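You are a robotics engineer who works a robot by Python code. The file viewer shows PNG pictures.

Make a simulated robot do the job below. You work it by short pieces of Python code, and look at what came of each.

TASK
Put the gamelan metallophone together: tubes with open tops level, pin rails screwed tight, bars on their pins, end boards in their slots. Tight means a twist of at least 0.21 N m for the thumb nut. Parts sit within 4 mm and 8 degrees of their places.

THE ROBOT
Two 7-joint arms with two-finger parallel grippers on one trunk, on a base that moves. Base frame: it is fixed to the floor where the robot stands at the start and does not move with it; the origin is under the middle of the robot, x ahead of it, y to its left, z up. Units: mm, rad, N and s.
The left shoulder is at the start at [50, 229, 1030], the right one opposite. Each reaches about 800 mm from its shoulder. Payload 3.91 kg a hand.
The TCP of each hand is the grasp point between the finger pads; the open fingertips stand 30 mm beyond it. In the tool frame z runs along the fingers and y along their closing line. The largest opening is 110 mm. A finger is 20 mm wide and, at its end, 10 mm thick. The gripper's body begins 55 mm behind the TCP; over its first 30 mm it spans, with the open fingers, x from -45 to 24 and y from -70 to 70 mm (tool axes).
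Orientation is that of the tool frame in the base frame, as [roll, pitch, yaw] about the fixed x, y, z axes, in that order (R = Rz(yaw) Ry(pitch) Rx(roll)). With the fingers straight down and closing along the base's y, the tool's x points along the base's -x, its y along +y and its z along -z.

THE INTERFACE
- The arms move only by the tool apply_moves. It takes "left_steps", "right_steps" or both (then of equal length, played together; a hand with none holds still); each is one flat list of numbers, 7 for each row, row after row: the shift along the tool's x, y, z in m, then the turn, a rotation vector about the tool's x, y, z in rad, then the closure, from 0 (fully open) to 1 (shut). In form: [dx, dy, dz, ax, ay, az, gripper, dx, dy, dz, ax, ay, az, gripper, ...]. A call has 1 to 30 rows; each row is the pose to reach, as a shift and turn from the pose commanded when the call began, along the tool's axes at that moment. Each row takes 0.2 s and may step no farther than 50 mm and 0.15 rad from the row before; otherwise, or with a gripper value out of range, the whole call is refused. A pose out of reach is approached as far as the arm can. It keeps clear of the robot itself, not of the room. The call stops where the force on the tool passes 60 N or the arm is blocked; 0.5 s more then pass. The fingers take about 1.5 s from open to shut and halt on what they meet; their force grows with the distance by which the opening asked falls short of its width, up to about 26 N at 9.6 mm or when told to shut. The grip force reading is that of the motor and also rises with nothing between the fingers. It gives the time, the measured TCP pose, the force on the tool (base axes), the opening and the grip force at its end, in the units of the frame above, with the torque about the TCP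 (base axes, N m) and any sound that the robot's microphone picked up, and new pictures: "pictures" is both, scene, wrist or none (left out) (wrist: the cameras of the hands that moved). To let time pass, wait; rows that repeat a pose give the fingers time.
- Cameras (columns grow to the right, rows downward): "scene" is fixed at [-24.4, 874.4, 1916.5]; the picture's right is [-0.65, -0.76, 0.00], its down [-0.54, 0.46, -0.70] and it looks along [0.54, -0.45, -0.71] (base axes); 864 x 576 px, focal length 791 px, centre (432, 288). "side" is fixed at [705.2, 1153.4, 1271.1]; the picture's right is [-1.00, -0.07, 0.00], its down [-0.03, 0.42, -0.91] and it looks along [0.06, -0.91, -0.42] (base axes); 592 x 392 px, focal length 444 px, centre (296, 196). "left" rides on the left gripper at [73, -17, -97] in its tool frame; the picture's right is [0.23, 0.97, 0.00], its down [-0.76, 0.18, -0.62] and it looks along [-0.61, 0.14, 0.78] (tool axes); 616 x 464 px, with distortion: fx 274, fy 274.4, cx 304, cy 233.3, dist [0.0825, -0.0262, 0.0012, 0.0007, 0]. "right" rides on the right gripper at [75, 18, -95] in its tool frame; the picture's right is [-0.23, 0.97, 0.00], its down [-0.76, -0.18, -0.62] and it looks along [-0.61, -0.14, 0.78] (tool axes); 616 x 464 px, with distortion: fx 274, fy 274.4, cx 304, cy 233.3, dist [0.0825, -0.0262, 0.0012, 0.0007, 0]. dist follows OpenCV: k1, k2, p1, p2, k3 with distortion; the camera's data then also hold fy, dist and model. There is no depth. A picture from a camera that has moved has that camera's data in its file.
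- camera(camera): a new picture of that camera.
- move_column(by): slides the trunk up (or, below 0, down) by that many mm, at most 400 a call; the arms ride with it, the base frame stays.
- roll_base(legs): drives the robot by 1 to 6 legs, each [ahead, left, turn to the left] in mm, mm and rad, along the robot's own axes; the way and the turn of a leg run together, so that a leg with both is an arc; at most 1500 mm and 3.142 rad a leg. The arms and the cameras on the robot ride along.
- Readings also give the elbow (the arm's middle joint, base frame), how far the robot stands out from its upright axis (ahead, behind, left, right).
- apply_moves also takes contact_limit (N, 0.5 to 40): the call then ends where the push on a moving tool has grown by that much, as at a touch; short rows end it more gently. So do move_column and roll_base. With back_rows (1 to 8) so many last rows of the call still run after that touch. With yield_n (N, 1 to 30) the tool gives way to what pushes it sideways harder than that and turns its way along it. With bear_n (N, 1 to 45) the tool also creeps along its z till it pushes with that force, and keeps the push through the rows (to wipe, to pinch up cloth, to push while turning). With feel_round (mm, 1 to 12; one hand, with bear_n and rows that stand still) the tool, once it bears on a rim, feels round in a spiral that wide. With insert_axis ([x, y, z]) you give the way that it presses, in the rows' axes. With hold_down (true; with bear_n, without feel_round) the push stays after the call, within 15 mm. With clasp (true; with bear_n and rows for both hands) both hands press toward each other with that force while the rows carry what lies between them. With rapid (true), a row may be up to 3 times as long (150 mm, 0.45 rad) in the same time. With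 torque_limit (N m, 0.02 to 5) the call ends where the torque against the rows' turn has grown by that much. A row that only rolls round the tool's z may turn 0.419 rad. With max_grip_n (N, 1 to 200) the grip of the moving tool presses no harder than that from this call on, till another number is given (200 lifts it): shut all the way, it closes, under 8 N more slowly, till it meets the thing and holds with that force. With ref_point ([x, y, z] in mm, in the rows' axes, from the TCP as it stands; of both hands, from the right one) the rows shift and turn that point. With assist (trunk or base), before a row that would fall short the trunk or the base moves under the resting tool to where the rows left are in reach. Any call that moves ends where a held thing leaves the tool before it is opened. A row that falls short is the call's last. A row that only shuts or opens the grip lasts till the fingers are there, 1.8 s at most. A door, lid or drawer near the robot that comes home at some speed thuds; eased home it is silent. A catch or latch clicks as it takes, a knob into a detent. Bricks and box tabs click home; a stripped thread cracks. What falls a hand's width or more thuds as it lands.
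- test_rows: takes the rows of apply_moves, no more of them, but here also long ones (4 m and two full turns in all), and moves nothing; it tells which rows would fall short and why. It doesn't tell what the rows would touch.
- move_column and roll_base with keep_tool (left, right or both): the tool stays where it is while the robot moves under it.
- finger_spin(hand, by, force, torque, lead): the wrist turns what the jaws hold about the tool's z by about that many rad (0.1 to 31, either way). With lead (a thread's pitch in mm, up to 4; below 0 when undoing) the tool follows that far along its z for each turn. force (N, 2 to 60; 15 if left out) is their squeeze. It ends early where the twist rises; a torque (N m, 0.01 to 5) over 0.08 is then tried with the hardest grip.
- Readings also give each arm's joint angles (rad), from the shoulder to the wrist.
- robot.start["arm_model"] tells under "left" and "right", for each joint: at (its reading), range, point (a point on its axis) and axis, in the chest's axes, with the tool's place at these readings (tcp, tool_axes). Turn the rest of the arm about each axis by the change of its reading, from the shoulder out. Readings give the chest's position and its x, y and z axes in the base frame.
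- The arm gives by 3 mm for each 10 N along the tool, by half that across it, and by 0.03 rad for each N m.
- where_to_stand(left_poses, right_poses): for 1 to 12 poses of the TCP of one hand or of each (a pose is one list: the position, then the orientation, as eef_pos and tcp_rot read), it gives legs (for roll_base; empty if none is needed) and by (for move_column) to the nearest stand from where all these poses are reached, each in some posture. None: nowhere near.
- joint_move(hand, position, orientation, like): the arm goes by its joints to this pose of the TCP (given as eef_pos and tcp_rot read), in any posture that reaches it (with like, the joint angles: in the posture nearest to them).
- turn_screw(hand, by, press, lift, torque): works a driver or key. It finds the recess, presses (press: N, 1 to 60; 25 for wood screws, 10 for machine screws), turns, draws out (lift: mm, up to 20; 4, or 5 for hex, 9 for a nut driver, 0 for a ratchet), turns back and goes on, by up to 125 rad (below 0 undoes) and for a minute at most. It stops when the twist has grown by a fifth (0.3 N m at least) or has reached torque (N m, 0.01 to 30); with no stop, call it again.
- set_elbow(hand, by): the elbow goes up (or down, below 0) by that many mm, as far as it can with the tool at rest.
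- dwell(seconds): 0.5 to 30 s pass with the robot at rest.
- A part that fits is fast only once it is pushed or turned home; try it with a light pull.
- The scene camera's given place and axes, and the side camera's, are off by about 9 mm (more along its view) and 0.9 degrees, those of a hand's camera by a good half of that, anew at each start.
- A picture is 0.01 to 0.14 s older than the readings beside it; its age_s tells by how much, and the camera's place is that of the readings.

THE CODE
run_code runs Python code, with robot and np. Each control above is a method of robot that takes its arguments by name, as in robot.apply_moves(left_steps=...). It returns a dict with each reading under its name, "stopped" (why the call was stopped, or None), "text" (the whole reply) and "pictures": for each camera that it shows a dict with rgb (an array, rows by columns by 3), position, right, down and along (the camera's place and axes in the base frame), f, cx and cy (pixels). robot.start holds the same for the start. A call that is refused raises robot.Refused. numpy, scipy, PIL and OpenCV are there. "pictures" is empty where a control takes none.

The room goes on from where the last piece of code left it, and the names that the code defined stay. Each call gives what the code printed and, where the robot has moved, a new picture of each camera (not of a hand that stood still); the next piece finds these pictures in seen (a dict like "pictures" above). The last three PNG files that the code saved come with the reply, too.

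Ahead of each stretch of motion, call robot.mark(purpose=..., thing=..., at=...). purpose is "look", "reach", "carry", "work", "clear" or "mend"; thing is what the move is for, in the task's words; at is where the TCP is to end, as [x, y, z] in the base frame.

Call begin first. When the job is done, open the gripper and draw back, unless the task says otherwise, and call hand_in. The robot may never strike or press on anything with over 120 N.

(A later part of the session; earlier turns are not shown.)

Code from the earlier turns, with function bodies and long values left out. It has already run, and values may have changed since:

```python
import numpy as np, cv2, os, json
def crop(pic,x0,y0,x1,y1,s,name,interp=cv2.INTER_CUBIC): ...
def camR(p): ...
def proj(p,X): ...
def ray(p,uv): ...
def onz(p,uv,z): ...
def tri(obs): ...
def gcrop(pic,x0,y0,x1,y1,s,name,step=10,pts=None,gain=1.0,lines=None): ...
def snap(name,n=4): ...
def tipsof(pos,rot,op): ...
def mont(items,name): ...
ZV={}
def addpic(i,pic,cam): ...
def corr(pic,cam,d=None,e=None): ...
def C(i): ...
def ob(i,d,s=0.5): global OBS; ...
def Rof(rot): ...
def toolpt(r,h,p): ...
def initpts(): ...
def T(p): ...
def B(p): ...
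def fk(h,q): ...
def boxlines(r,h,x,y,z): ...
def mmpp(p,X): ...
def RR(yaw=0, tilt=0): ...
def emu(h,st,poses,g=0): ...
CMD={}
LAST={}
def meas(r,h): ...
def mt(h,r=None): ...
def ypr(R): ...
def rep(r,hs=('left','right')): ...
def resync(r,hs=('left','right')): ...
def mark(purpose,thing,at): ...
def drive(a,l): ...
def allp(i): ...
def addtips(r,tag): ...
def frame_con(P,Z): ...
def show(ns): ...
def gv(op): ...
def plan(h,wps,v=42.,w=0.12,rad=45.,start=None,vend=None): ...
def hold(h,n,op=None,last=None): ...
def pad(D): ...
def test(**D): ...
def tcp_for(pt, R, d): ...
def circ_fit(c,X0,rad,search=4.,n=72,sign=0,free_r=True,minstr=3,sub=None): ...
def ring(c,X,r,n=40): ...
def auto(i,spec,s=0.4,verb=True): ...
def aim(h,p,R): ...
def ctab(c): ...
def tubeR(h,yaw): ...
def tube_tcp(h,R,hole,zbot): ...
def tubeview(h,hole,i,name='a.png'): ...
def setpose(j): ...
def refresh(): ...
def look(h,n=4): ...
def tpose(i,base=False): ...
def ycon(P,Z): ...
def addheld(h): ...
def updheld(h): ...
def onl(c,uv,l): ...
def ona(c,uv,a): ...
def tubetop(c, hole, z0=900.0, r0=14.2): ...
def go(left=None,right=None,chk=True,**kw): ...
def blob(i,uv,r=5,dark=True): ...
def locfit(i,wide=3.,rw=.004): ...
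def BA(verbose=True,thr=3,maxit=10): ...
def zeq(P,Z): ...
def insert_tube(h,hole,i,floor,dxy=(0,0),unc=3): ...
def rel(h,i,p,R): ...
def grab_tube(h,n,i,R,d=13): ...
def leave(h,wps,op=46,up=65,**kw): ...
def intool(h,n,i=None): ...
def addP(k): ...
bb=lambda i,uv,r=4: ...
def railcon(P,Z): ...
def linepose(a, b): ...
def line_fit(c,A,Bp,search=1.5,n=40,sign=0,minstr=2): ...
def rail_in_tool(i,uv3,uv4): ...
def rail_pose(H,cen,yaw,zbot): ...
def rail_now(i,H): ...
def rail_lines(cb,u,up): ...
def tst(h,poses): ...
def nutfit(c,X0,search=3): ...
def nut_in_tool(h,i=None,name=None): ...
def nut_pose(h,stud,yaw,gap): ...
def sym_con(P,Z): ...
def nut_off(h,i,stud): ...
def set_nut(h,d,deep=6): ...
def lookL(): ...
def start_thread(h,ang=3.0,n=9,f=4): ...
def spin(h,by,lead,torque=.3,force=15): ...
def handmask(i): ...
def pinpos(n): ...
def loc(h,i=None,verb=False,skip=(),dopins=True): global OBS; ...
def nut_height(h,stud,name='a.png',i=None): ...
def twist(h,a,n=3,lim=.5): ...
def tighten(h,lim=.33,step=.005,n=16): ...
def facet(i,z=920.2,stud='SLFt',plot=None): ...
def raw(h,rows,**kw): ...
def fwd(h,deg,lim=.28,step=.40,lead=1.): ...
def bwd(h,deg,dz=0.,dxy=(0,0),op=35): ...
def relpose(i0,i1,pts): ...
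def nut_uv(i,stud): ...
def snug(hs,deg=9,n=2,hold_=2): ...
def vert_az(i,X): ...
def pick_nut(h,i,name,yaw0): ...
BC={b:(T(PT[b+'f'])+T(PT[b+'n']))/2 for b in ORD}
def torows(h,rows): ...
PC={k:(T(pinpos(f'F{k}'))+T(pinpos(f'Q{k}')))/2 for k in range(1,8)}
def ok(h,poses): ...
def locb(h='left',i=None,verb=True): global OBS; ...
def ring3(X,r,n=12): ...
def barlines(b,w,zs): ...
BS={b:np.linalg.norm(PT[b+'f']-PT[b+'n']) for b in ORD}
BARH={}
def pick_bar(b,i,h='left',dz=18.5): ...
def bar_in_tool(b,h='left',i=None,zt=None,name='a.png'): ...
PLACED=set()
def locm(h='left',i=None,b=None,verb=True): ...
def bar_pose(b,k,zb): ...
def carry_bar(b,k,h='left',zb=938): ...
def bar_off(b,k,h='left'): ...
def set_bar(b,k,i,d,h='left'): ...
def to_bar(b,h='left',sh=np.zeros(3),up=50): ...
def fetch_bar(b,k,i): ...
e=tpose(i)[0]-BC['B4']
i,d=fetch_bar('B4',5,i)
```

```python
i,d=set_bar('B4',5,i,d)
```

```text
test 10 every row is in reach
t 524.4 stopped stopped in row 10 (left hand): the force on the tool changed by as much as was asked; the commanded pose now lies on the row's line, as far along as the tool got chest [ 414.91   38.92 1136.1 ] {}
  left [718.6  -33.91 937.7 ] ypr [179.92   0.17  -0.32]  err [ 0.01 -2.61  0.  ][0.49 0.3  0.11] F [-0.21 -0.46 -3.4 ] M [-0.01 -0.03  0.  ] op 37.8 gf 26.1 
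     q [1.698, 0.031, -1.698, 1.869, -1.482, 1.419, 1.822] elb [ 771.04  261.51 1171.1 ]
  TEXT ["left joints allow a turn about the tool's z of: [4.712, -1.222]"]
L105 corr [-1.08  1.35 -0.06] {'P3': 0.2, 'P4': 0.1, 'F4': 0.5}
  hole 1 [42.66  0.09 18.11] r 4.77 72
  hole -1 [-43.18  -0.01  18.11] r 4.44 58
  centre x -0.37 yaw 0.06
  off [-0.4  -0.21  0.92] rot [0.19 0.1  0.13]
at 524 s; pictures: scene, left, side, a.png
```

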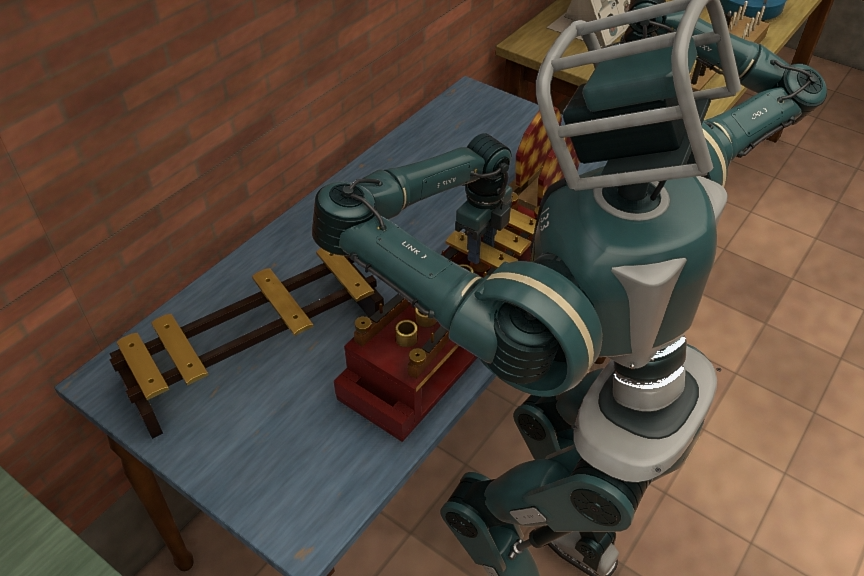

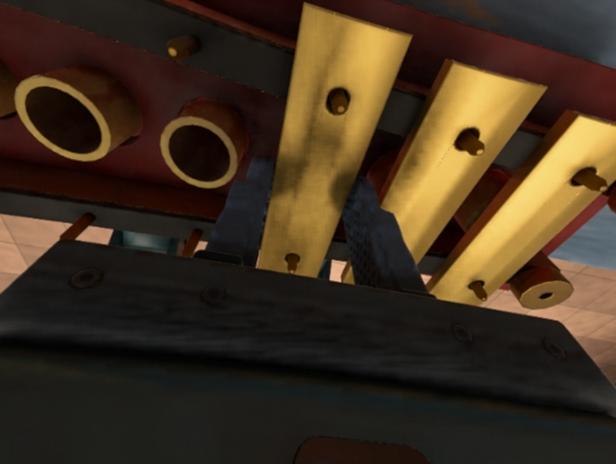

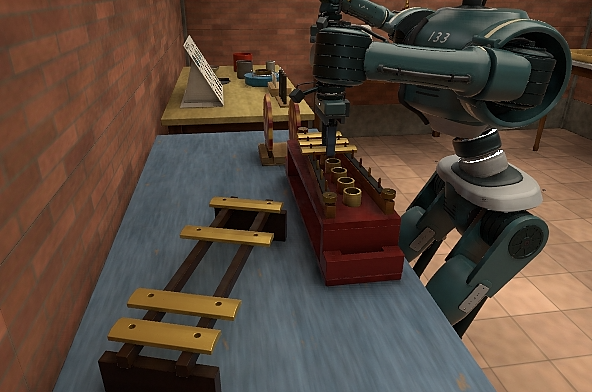

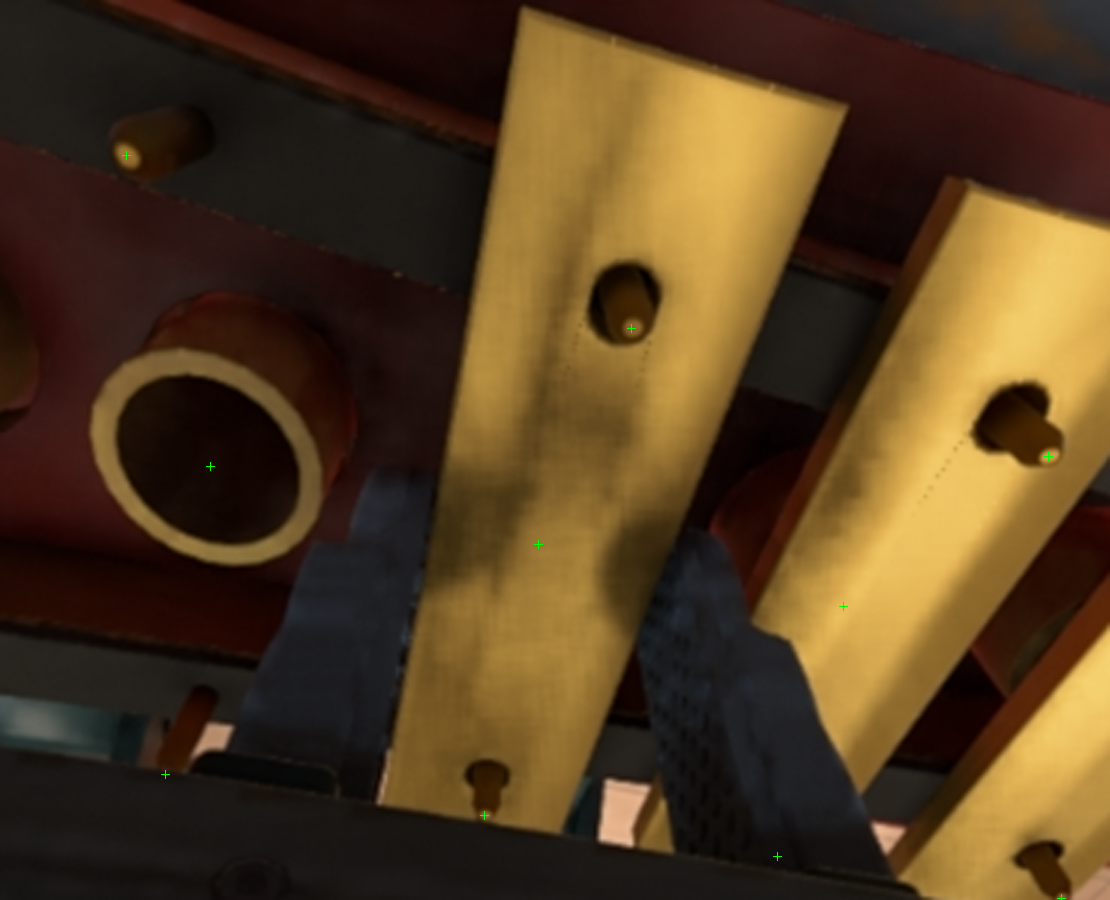

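```python
PLACED.add(5); stB=(424,132); ch=T(LAST['r']['chest position']); sh=np.array([stB[0]-ch[0],stB[1]-ch[1],0])
t=ok('left',[(CMD['left'][0]+[0,0,50],CMD['left'][1]),(BC['B1']-sh+[0,0,80],RR(160.7)),(BC['B1']-sh+[2,0,16],RR(160.7)),(PC[4]-sh+[0,0,60],RR(180)),(PC[4]-sh,RR(180))]); print(t); assert t=='ok'
r=to_bar('B1',sh=sh); r=drive(*stB)
i=locb('left'); e=tpose(i)[0]-BC['B1']; print(e)
```

```text
ok
test 18 every row is in reach
t 528.8 stopped None chest [ 414.28   39.69 1136.7 ] {}
  left [1048.31  394.1   924.  ] ypr [160.61   0.17  -0.15]  err [ 0.02 -0.97  1.24][ 0.2   0.11 -0.09] F [ 0.67  0.66 -0.5 ] M [-0.01 -0.01  0.01] op 51.8 gf 0.1 
     q [1.557, 0.478, -1.663, 0.55, -1.494, 1.51, -0.272] elb [ 751.    393.62 1128.8 ]
  TEXT ["left joints allow a turn about the tool's z of: [2.618, -3.142]"]
leg [ 9.92 92.29] 0.0
t 530.6 stopped None chest [ 424.14  131.83 1136.5 ] {}
  left [1058.23  486.95  924.6 ] ypr [160.61   0.17  -0.15]  err [0. 0. 0.][0. 0. 0.] F [ 0.31  0.44 -0.1 ] M [-0.01 -0.01 -0.01] op 51.8 gf 0.1 
     q [1.559, 0.478, -1.663, 0.55, -1.494, 1.51, -0.271] elb [ 758.49  487.05 1130.2 ]
  right [ 649.09 -306.21 1067.  ] ypr [-105.65   -0.06    0.03]  err [0. 0. 0.][0. 0. 0.] F [ 0.42 -1.23  0.1 ] M [ 0.01 -0.   -0.01] op 40.3 gf 0.1 
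     q [1.564, 1.937, -1.1, 2.255, -1.258, 1.923, -0.918] elb [ 381.44 -392.27 1142.9 ]
L106 corr [-0.48 -1.18  0.37] {'B1f': 0.2, 'B1n': 0.1, 'B2f': 0.3, 'B5n': 0.1}
[ 1.04 -2.77 64.11]
at 531 s; pictures: scene, right, left, side
```

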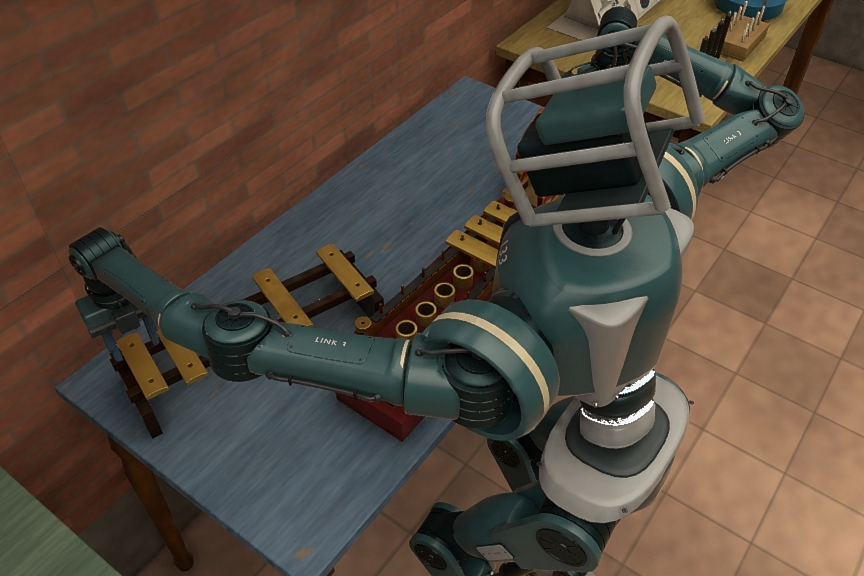

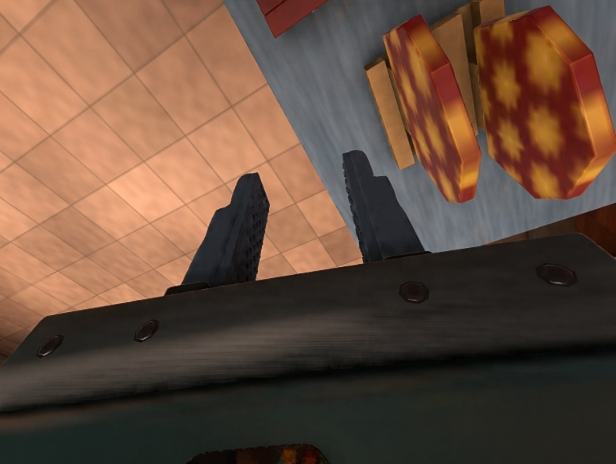

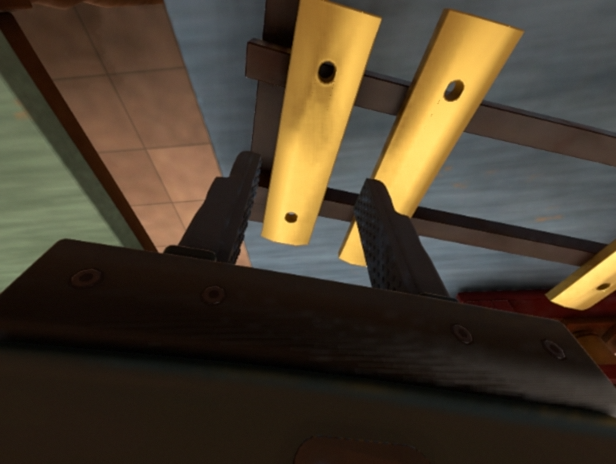

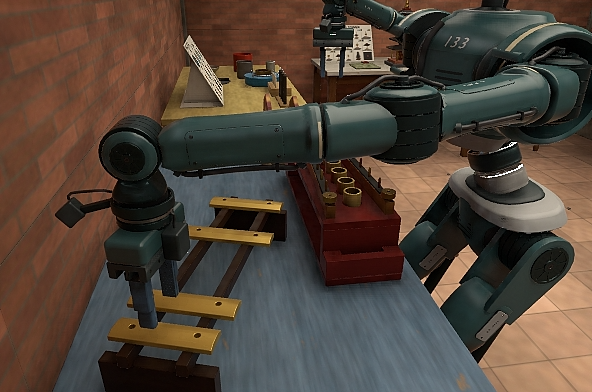

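```python
iR_boards=look('right')
i,d=fetch_bar('B1',4,i)
```

```text
test 6 every row is in reach
t 532.4 stopped None chest [ 424.18  132.02 1136.5 ] {}
  left [1057.25  490.16  878.4 ] ypr [160.61   0.17  -0.15]  err [ 0.06  0.45 -0.59][ 0.17  0.04 -0.07] F [-0.11 -0.9   0.8 ] M [ 0.06  0.07 -0.01] op 37.9 gf 25.8 
     q [1.477, 0.456, -1.663, 0.497, -1.496, 1.435, -0.3] elb [ 759.08  476.21 1105.1 ]
  TEXT ["left joints allow a turn about the tool's z of: [2.618, -3.316]"]
L108 corr [ 0.55 -1.    0.4 ] {'B2f': 0.0}
grip depth 18.378055520917428
  hole 1 [45.91  0.1  18.38] r 4.81 68
  hole -1 [-46.04   0.17  18.38] r 4.55 72
  centre x 0.1 yaw -0.04
test 18 every row is in reach
t 536.4 stopped None chest [ 424.29  131.17 1139.3 ] {}
  left [718.08  23.08 966.3 ] ypr [-179.96   -0.11   -0.09]  err [-0.14 -0.71 -0.08][ 0.09 -0.11  0.1 ] F [-0.33 -0.54 -3.9 ] M [-0.01  0.   -0.02] op 37.9 gf 26.2 
     q [1.731, -0.084, -1.637, 1.772, -1.431, 1.464, 1.841] elb [ 779.11  315.72 1187.  ]
  TEXT ["left joints allow a turn about the tool's z of: [4.712, -1.222]"]
L109 corr [-0.83  0.5   0.54] {'P2': 0.1, 'P3': 0.1, 'F3': 0.1}
  hole 1 [45.98 -0.06 18.38] r 4.78 69
  hole -1 [-45.99   0.12  18.38] r 4.34 72
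  centre x 0.17 yaw -0.11
  off [ 0.07 -0.58 29.35] rot [ 0.11 -0.13  0.09]
at 536 s; pictures: scene, left, side, a.png
```

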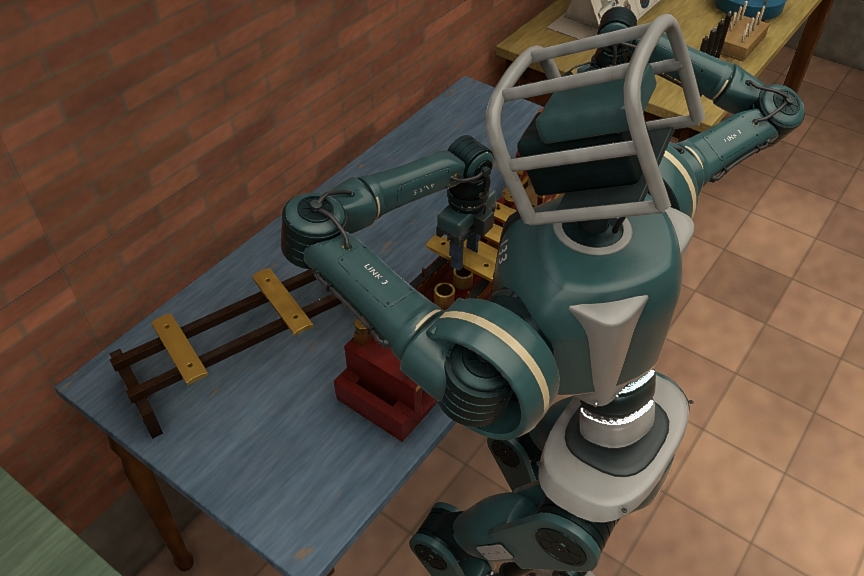

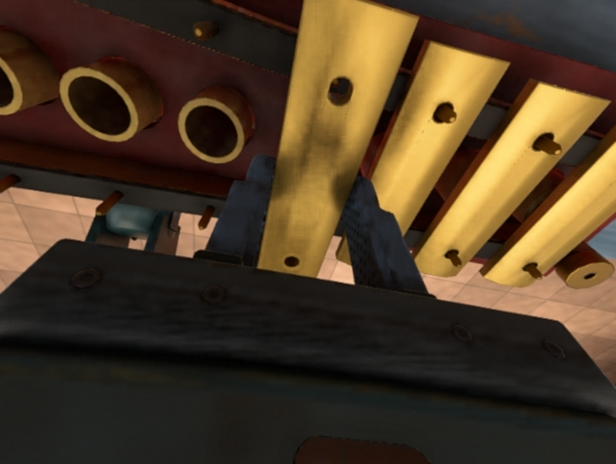

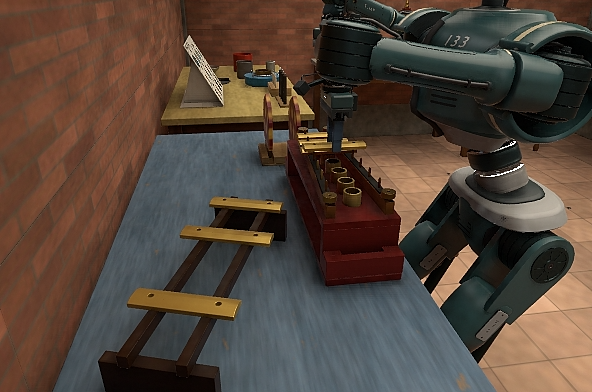

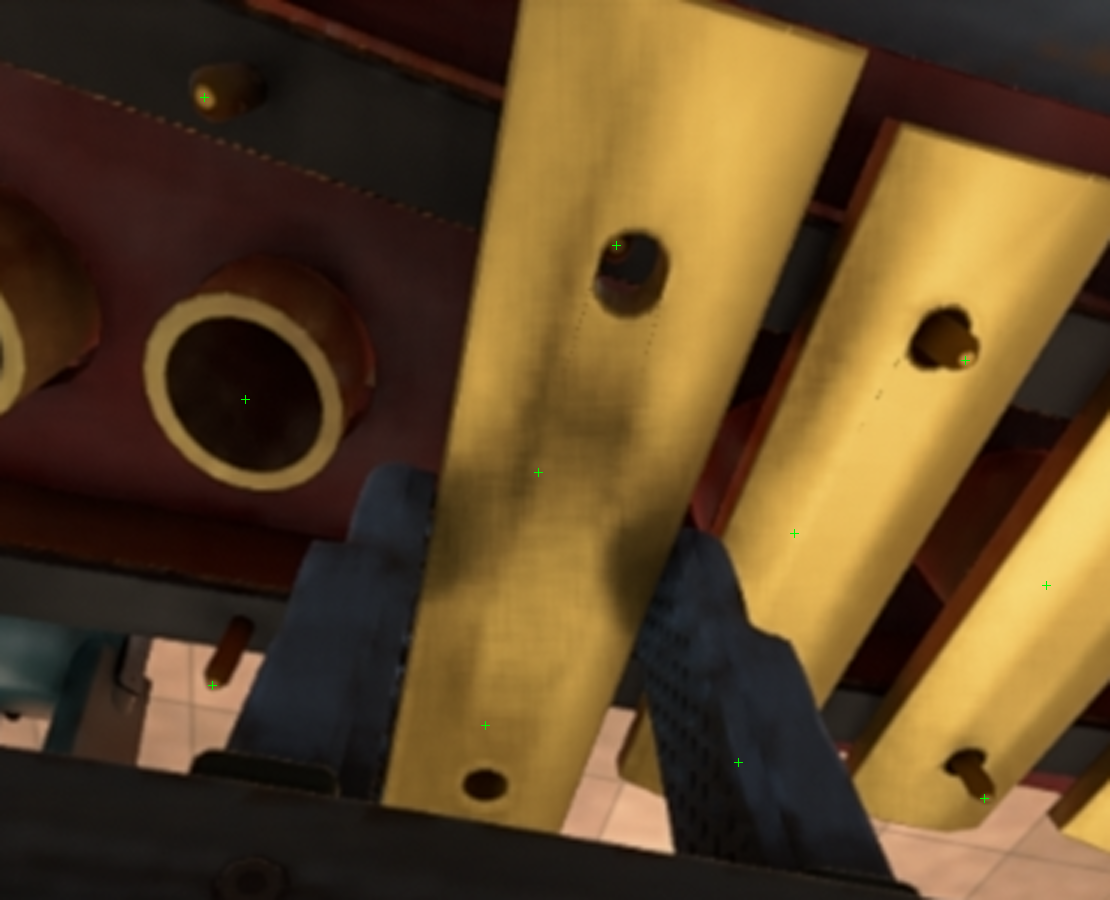

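```python
i,d=set_bar('B1',4,i,d)
```

```text
test 10 every row is in reach
t 538.9 stopped stopped in row 10 (left hand): the force on the tool changed by as much as was asked; the commanded pose now lies on the row's line, as far along as the tool got chest [ 424.21  131.29 1139.3 ] {}
  left [717.21  25.45 938.9 ] ypr [179.86   0.11  -0.03]  err [-0.94  1.07  0.  ][ 0.14 -0.01  0.02] F [-0.05  0.63 -3.  ] M [ 0.03 -0.08  0.  ] op 37.9 gf 25.4 
     q [1.686, -0.082, -1.691, 1.78, -1.482, 1.417, 1.845] elb [ 779.27  316.4  1170.4 ]
  TEXT ["left joints allow a turn about the tool's z of: [4.712, -1.396]"]
L110 corr [ 0.02  0.26 -0.35] {'P2': 0.2, 'P3': 0.1, 'F3': 0.4}
  hole 1 [45.94  0.23 18.38] r 4.82 65
  hole -1 [-46.08   0.23  18.38] r 4.45 57
  centre x 0.13 yaw -0.0
  off [-0.55  0.78  0.75] rot [-0.07  0.14 -0.04]
at 539 s; pictures: scene, left, side, a.png
```

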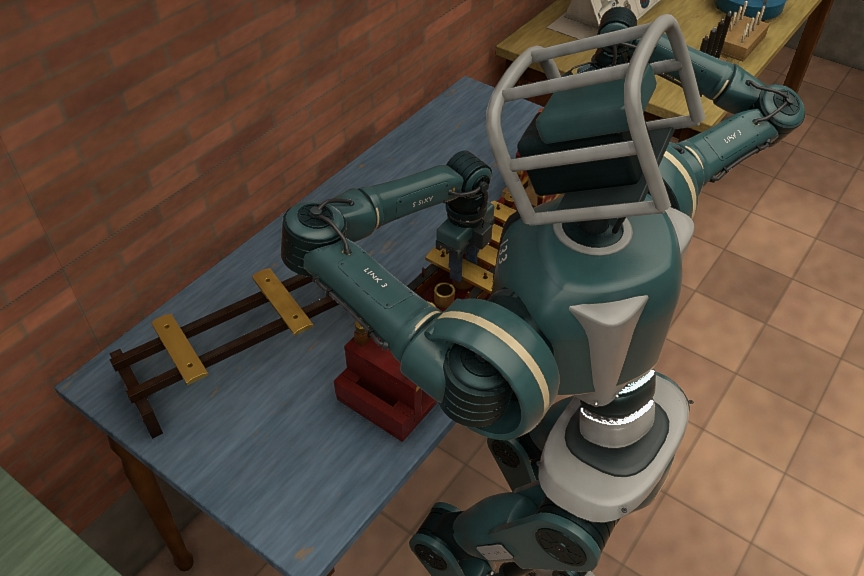

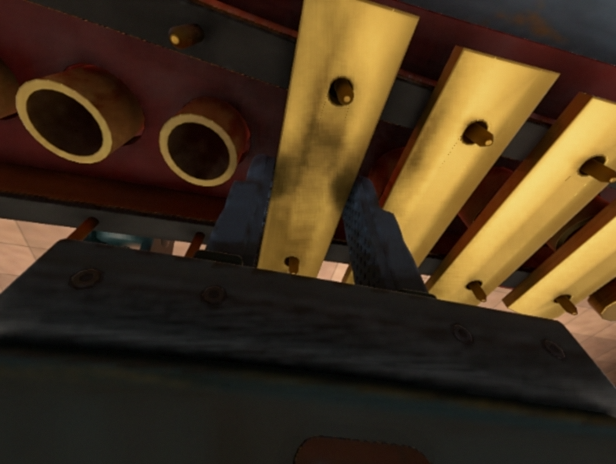

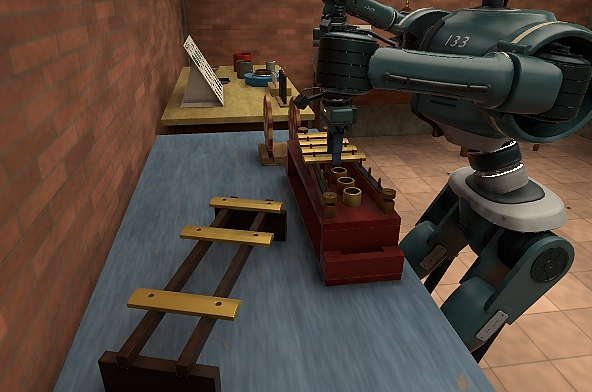

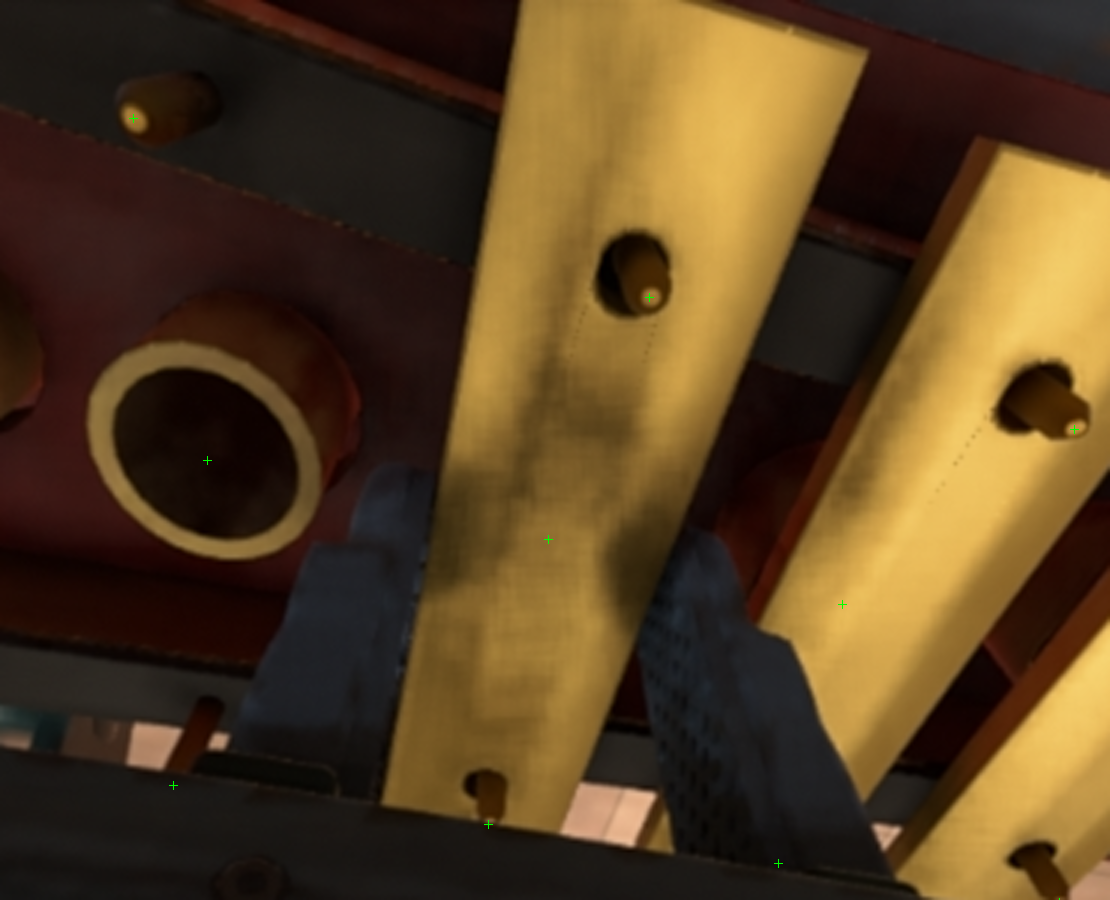

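```python
PLACED.add(4); r=to_bar('B7'); i=locb('left'); e=tpose(i)[0]-BC['B7']; print(e); assert np.hypot(*e[:2])<6
i,d=fetch_bar('B7',3,i)
```

```text
test 11 every row is in reach
t 541.8 stopped None chest [ 424.12  131.32 1139.3 ] {}
  left [927.63 115.15 924.2 ] ypr [160.79   0.06   0.15]  err [1.14 0.32 1.47][-0.12  0.1   0.09] F [ 0.37 -0.19 -0.9 ] M [ 0.01  0.03 -0.01] op 51.9 gf 0.1 
     q [1.595, 0.115, -1.693, 1.262, -1.51, 1.464, 0.806] elb [ 782.32  377.16 1140.4 ]
  TEXT ["left joints allow a turn about the tool's z of: [3.665, -2.269]"]
L111 corr [-0.4   0.53 -0.21] {'B5n': 0.1, 'B7f': 0.2, 'B7n': 0.2}
[ 0.54 -0.29 62.78]
test 6 every row is in reach
t 544.0 stopped None chest [ 424.12  131.32 1139.3 ] {}
  left [927.1  115.08 877.  ] ypr [160.61  -0.29  -0.32]  err [ 1.14 -0.05 -1.45][ 0.09 -0.23  0.11] F [ 0.15 -0.24  0.2 ] M [-0.03  0.01 -0.03] op 37.8 gf 25.9 
     q [1.524, 0.106, -1.738, 1.248, -1.567, 1.393, 0.805] elb [ 785.71  377.58 1122.3 ]
  TEXT ["left joints allow a turn about the tool's z of: [3.665, -2.094]"]
L112 corr [-1.15 -0.09  0.67] {'B5n': 0.1}
grip depth 17.501608003503293
  hole 1 [49.68 -0.05 17.51] r 4.77 67
  hole -1 [-48.42   0.18  17.5 ] r 4.5 72
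  centre x 0.84 yaw -0.13
test 10 every row is in reach
t 546.5 stopped None chest [ 424.33  131.37 1139.3 ] {}
  left [718.97  79.12 964.5 ] ypr [179.86  -0.23   0.15]  err [ 1.27 -0.38 -1.01][-0.15 -0.23 -0.08] F [-0.    0.41 -4.2 ] M [-0.03  0.01  0.01] op 37.8 gf 25.9 
     q [1.738, 0.096, -1.653, 1.965, -1.447, 1.447, 1.852] elb [ 781.36  371.84 1188.2 ]
  TEXT ["left joints allow a turn about the tool's z of: [4.712, -1.92]"]
L113 corr [-1.38  0.19  0.23] {'P1': 0.1, 'P2': 0.1, 'SLN': 0.4, 'F2': 0.2}
  hole 1 [49.64 -0.11 17.5 ] r 4.66 72
  hole -1 [-48.49   0.12  17.5 ] r 4.32 72
  centre x 0.81 yaw -0.14
  off [ 0.18 -0.23 28.58] rot [-0.18 -0.2  -0.01]
at 546 s; pictures: scene, left, side, a.png
```

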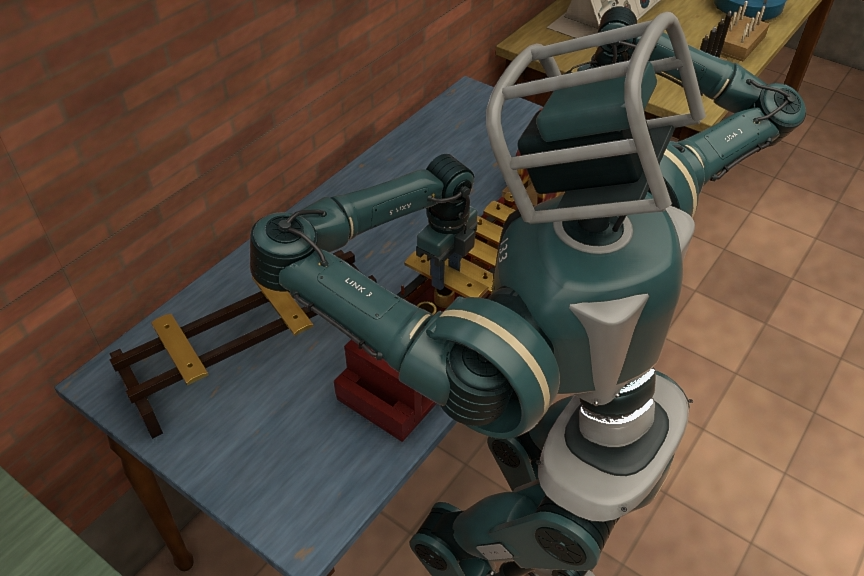

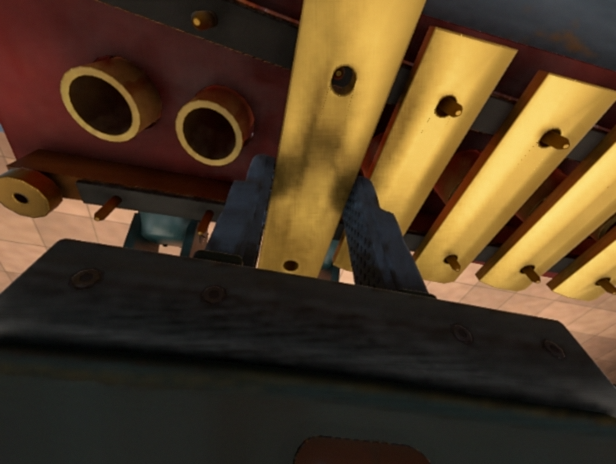

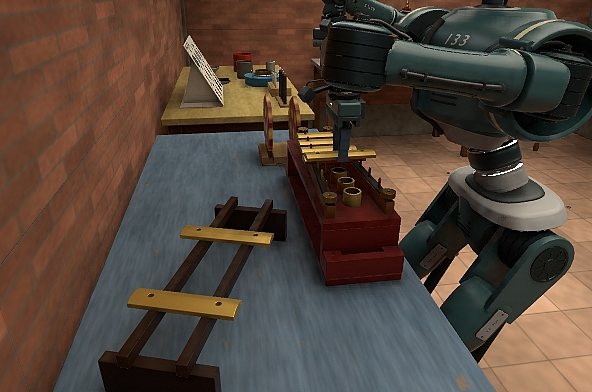

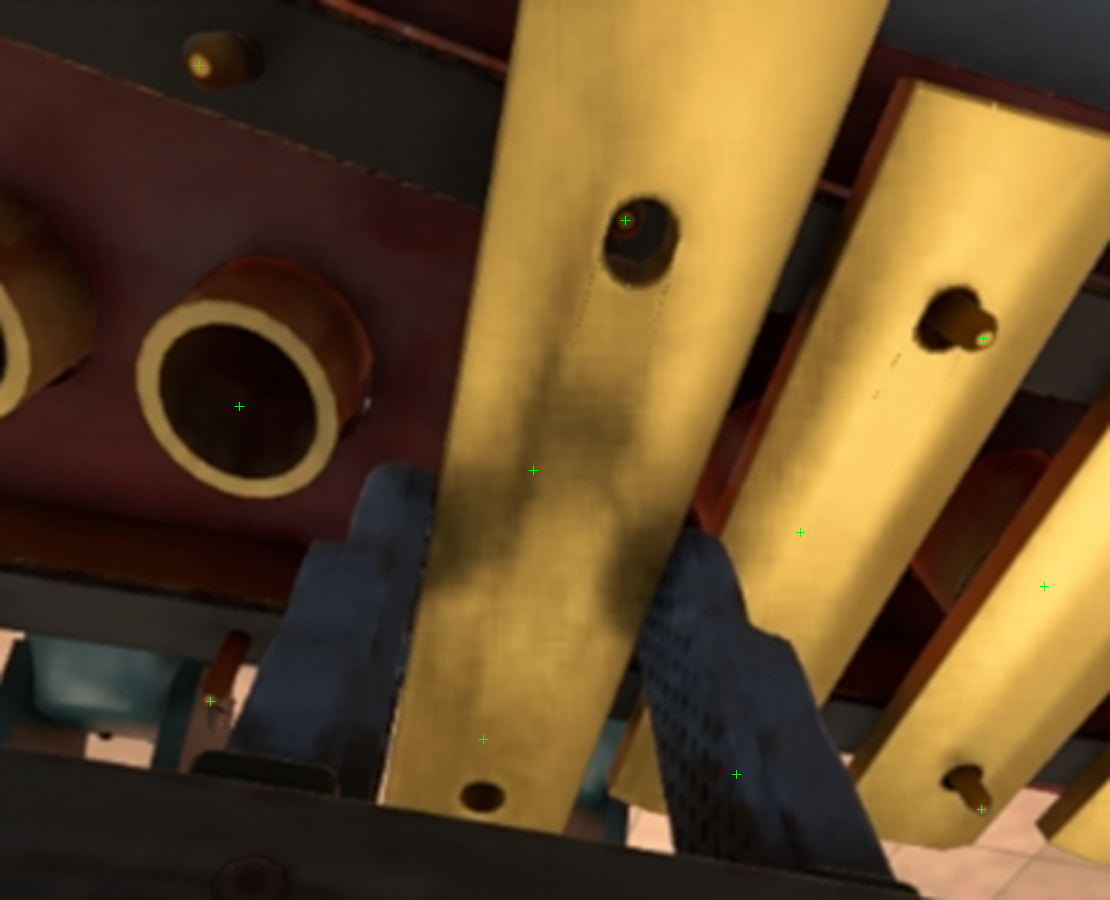

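```python
i,d=set_bar('B7',3,i,d)
```

```text
test 10 every row is in reach
t 548.9 stopped stopped in row 10 (left hand): the force on the tool changed by as much as was asked; the commanded pose now lies on the row's line, as far along as the tool got chest [ 424.21  131.29 1139.2 ] {}
  left [718.97  79.12 938.4 ] ypr [179.92  -0.06  -0.21]  err [ 1.45 -0.61  0.  ][ 0.03 -0.26 -0.03] F [-0.57  1.06 -3.8 ] M [-0.   -0.05  0.02] op 37.8 gf 26.1 
     q [1.696, 0.086, -1.705, 1.96, -1.501, 1.414, 1.855] elb [ 783.48  367.84 1174.3 ]
  TEXT ["left joints allow a turn about the tool's z of: [4.712, -1.745]"]
L114 corr [-0.59  1.07 -0.29] {'P1': 0.1, 'P2': 0.1, 'F2': 0.2}
  hole 1 [49.51  0.02 17.5 ] r 4.74 68
  hole -1 [-48.3    0.09  17.5 ] r 4.42 57
  centre x 0.67 yaw -0.04
  off [ 0.48 -0.35  1.32] rot [ 0.28 -0.03  0.01]
at 549 s; pictures: scene, left, side, a.png
```

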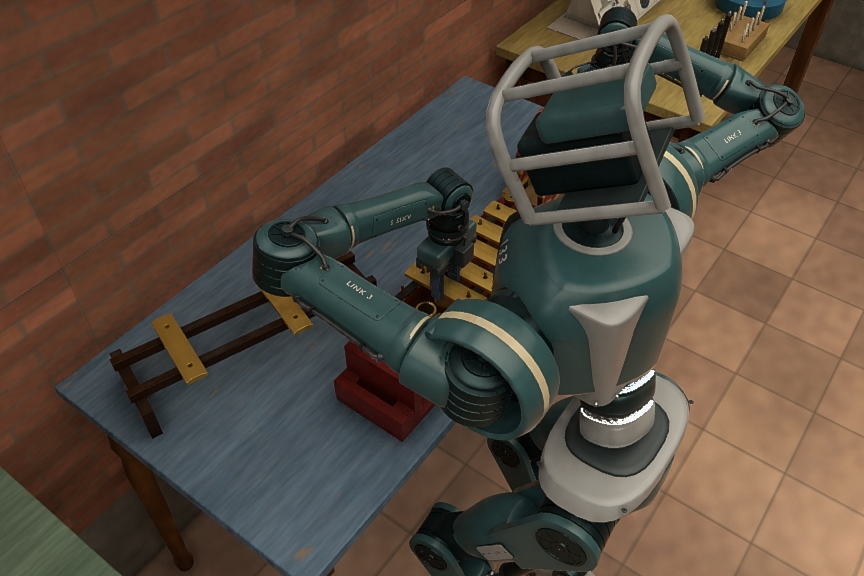

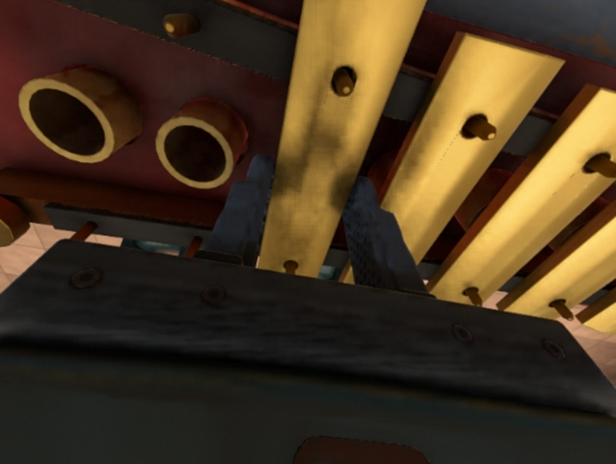

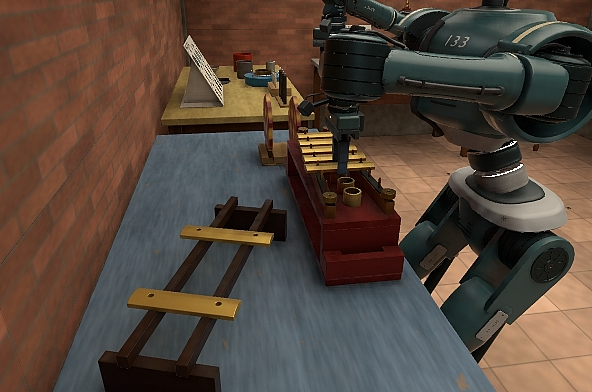

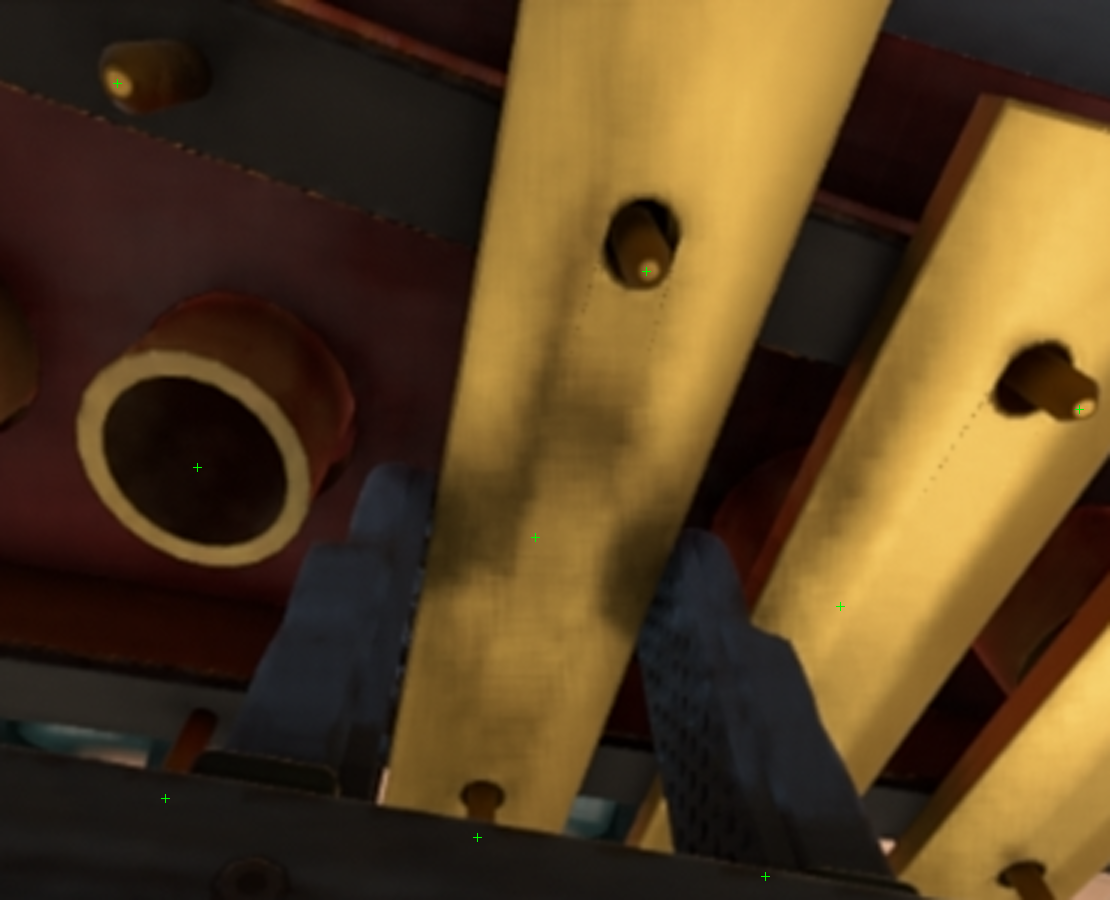

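```python
PLACED.add(3); r=to_bar('B2'); i=locb('left'); e=tpose(i)[0]-BC['B2']; print(e); assert np.hypot(*e[:2])<6
i,d=fetch_bar('B2',2,i)
```

```text
test 17 every row is in reach
t 552.9 stopped None chest [ 424.12  131.32 1139.2 ] {}
  left [1036.57  426.22  920.6 ] ypr [160.79   0.06  -0.09]  err [ 0.95  0.21 -2.16][0.11 0.02 0.08] F [-0.14 -0.17 -0.4 ] M [ 0.02 -0.03 -0.06] op 51.9 gf 0.1 
     q [1.56, 0.555, -1.658, 0.904, -1.522, 1.496, 0.01] elb [ 748.68  506.17 1135.4 ]
  TEXT ["left joints allow a turn about the tool's z of: [2.967, -2.967]"]
L115 corr [-0.71 -0.3   1.3 ] {'B2f': 0.1, 'B2n': 0.1, 'B5n': 0.1}
[ 0.42 -0.88 62.34]
test 6 every row is in reach
t 554.9 stopped None chest [ 424.12  131.32 1139.2 ] {}
  left [1036.99  426.23  878.2 ] ypr [160.33  -0.23  -0.03]  err [ 1.78 -0.67 -0.72][ 0.01 -0.12 -0.18] F [-0.02 -0.51  0.3 ] M [-0.03 -0.    0.  ] op 37.9 gf 25.6 
     q [1.487, 0.543, -1.665, 0.876, -1.538, 1.415, -0.012] elb [ 750.16  505.5  1112.5 ]
  TEXT ["left joints allow a turn about the tool's z of: [2.967, -2.967]"]
no landmarks
grip depth 17.78528682193928
  hole 1 [51.67 -0.26 17.78] r 4.88 62
  centre x -0.35 yaw -0.29
test 15 every row is in reach
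t 558.3 stopped None chest [ 426.08  131.77 1140.5 ] {}
  left [718.74 135.63 964.9 ] ypr [179.92  -0.23  -0.09]  err [-0.39  0.47 -0.88][ 0.09 -0.23 -0.01] F [ 0.27 -0.17 -5.3 ] M [-0.   -0.01  0.02] op 37.9 gf 26.0 
     q [1.744, 0.281, -1.662, 2.124, -1.456, 1.45, 1.826] elb [ 775.15  427.01 1191.7 ]
  TEXT ["left joints allow a turn about the tool's z of: [4.712, -1.222]"]
L117 corr [-0.75  0.4   0.2 ] {'P1': 0.1, 'SLN': 0.0}
  hole 1 [51.68 -0.29 17.78] r 4.68 72
  centre x -0.34 yaw -0.32
  off [-0.93  0.2  28.02] rot [ 0.07 -0.22 -0.  ]
at 558 s; pictures: scene, left, side, a.png
```

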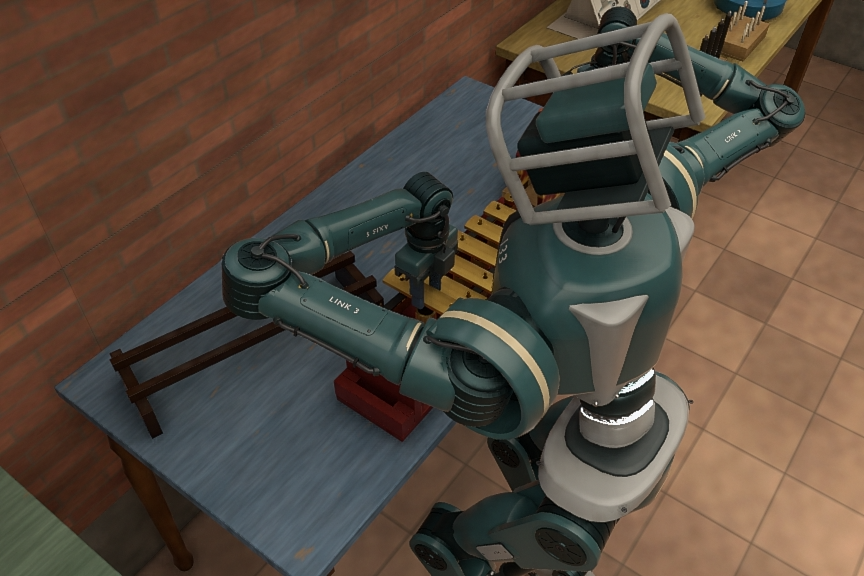

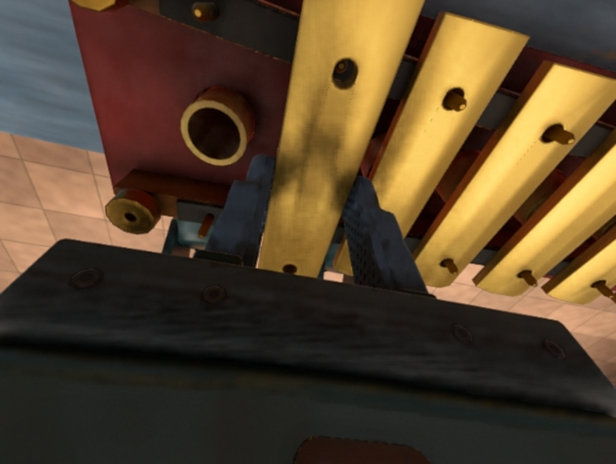

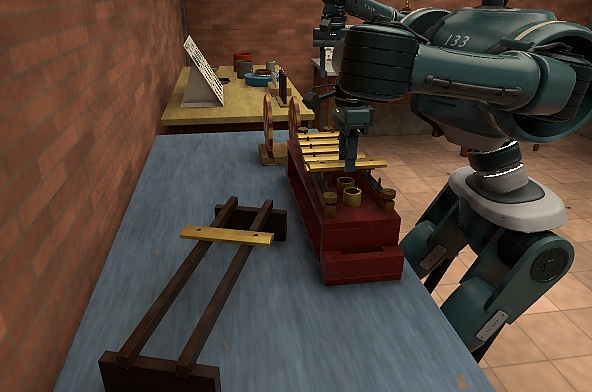

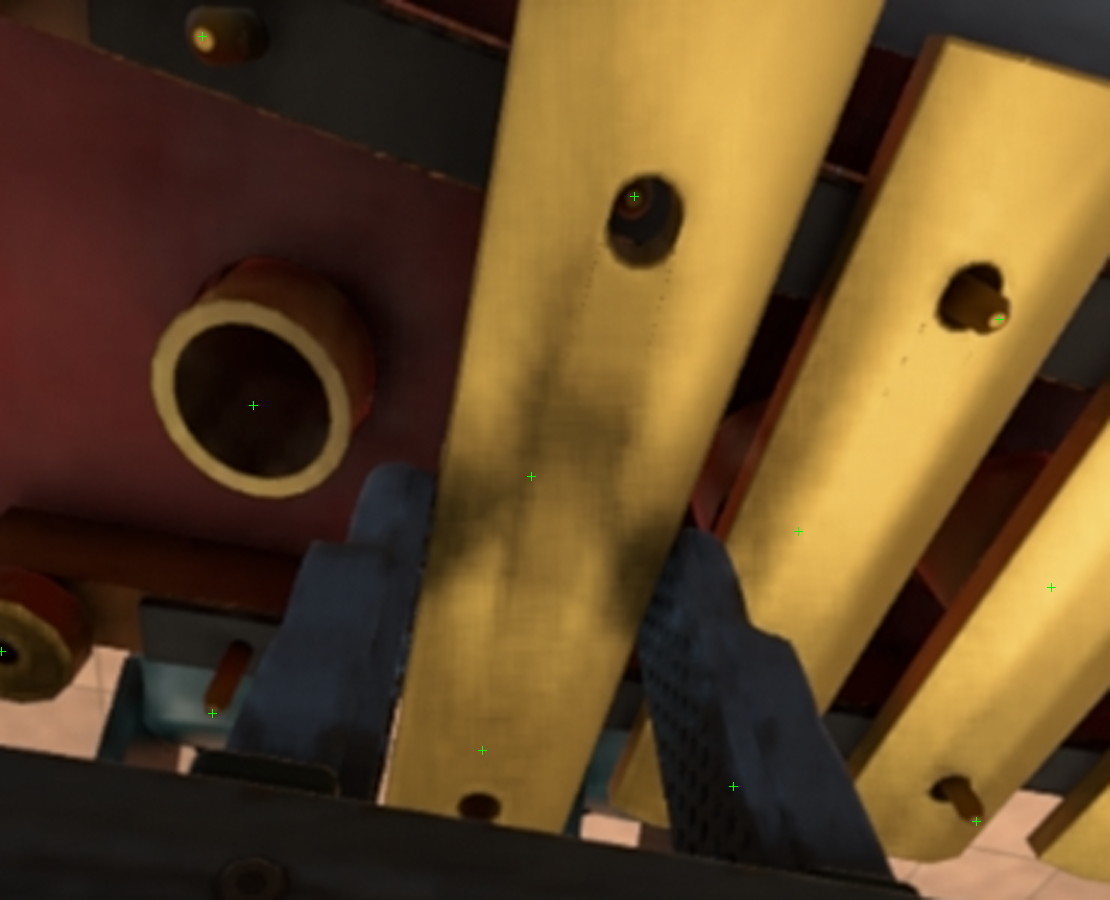

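```python
i,d=set_bar('B2',2,i,d)
```

```text
test 10 every row is in reach
t 560.8 stopped stopped in row 10 (left hand): the force on the tool changed by as much as was asked; the commanded pose now lies on the row's line, as far along as the tool got chest [ 426.08  131.77 1140.4 ] {}
  left [721.56 135.78 937.9 ] ypr [179.92   0.17   0.26]  err [1.49 0.82 0.  ][-0.2  -0.05 -0.01] F [ 0.   0.  -5.4] M [ 0.02 -0.    0.01] op 37.9 gf 25.5 
     q [1.693, 0.279, -1.712, 2.117, -1.524, 1.414, 1.822] elb [ 776.6   430.47 1172.5 ]
  TEXT ["left joints allow a turn about the tool's z of: [4.712, -1.222]"]
L118 corr [-1.5  -0.17  0.46] {'P1': 0.0, 'F1': 0.1}
  hole 1 [51.45 -0.13 17.79] r 4.77 60
  centre x -0.58 yaw -0.15
  off [ 1.   -0.48  2.07] rot [-0.25  0.19 -0.02]
at 561 s; pictures: scene, left, side, a.png
```

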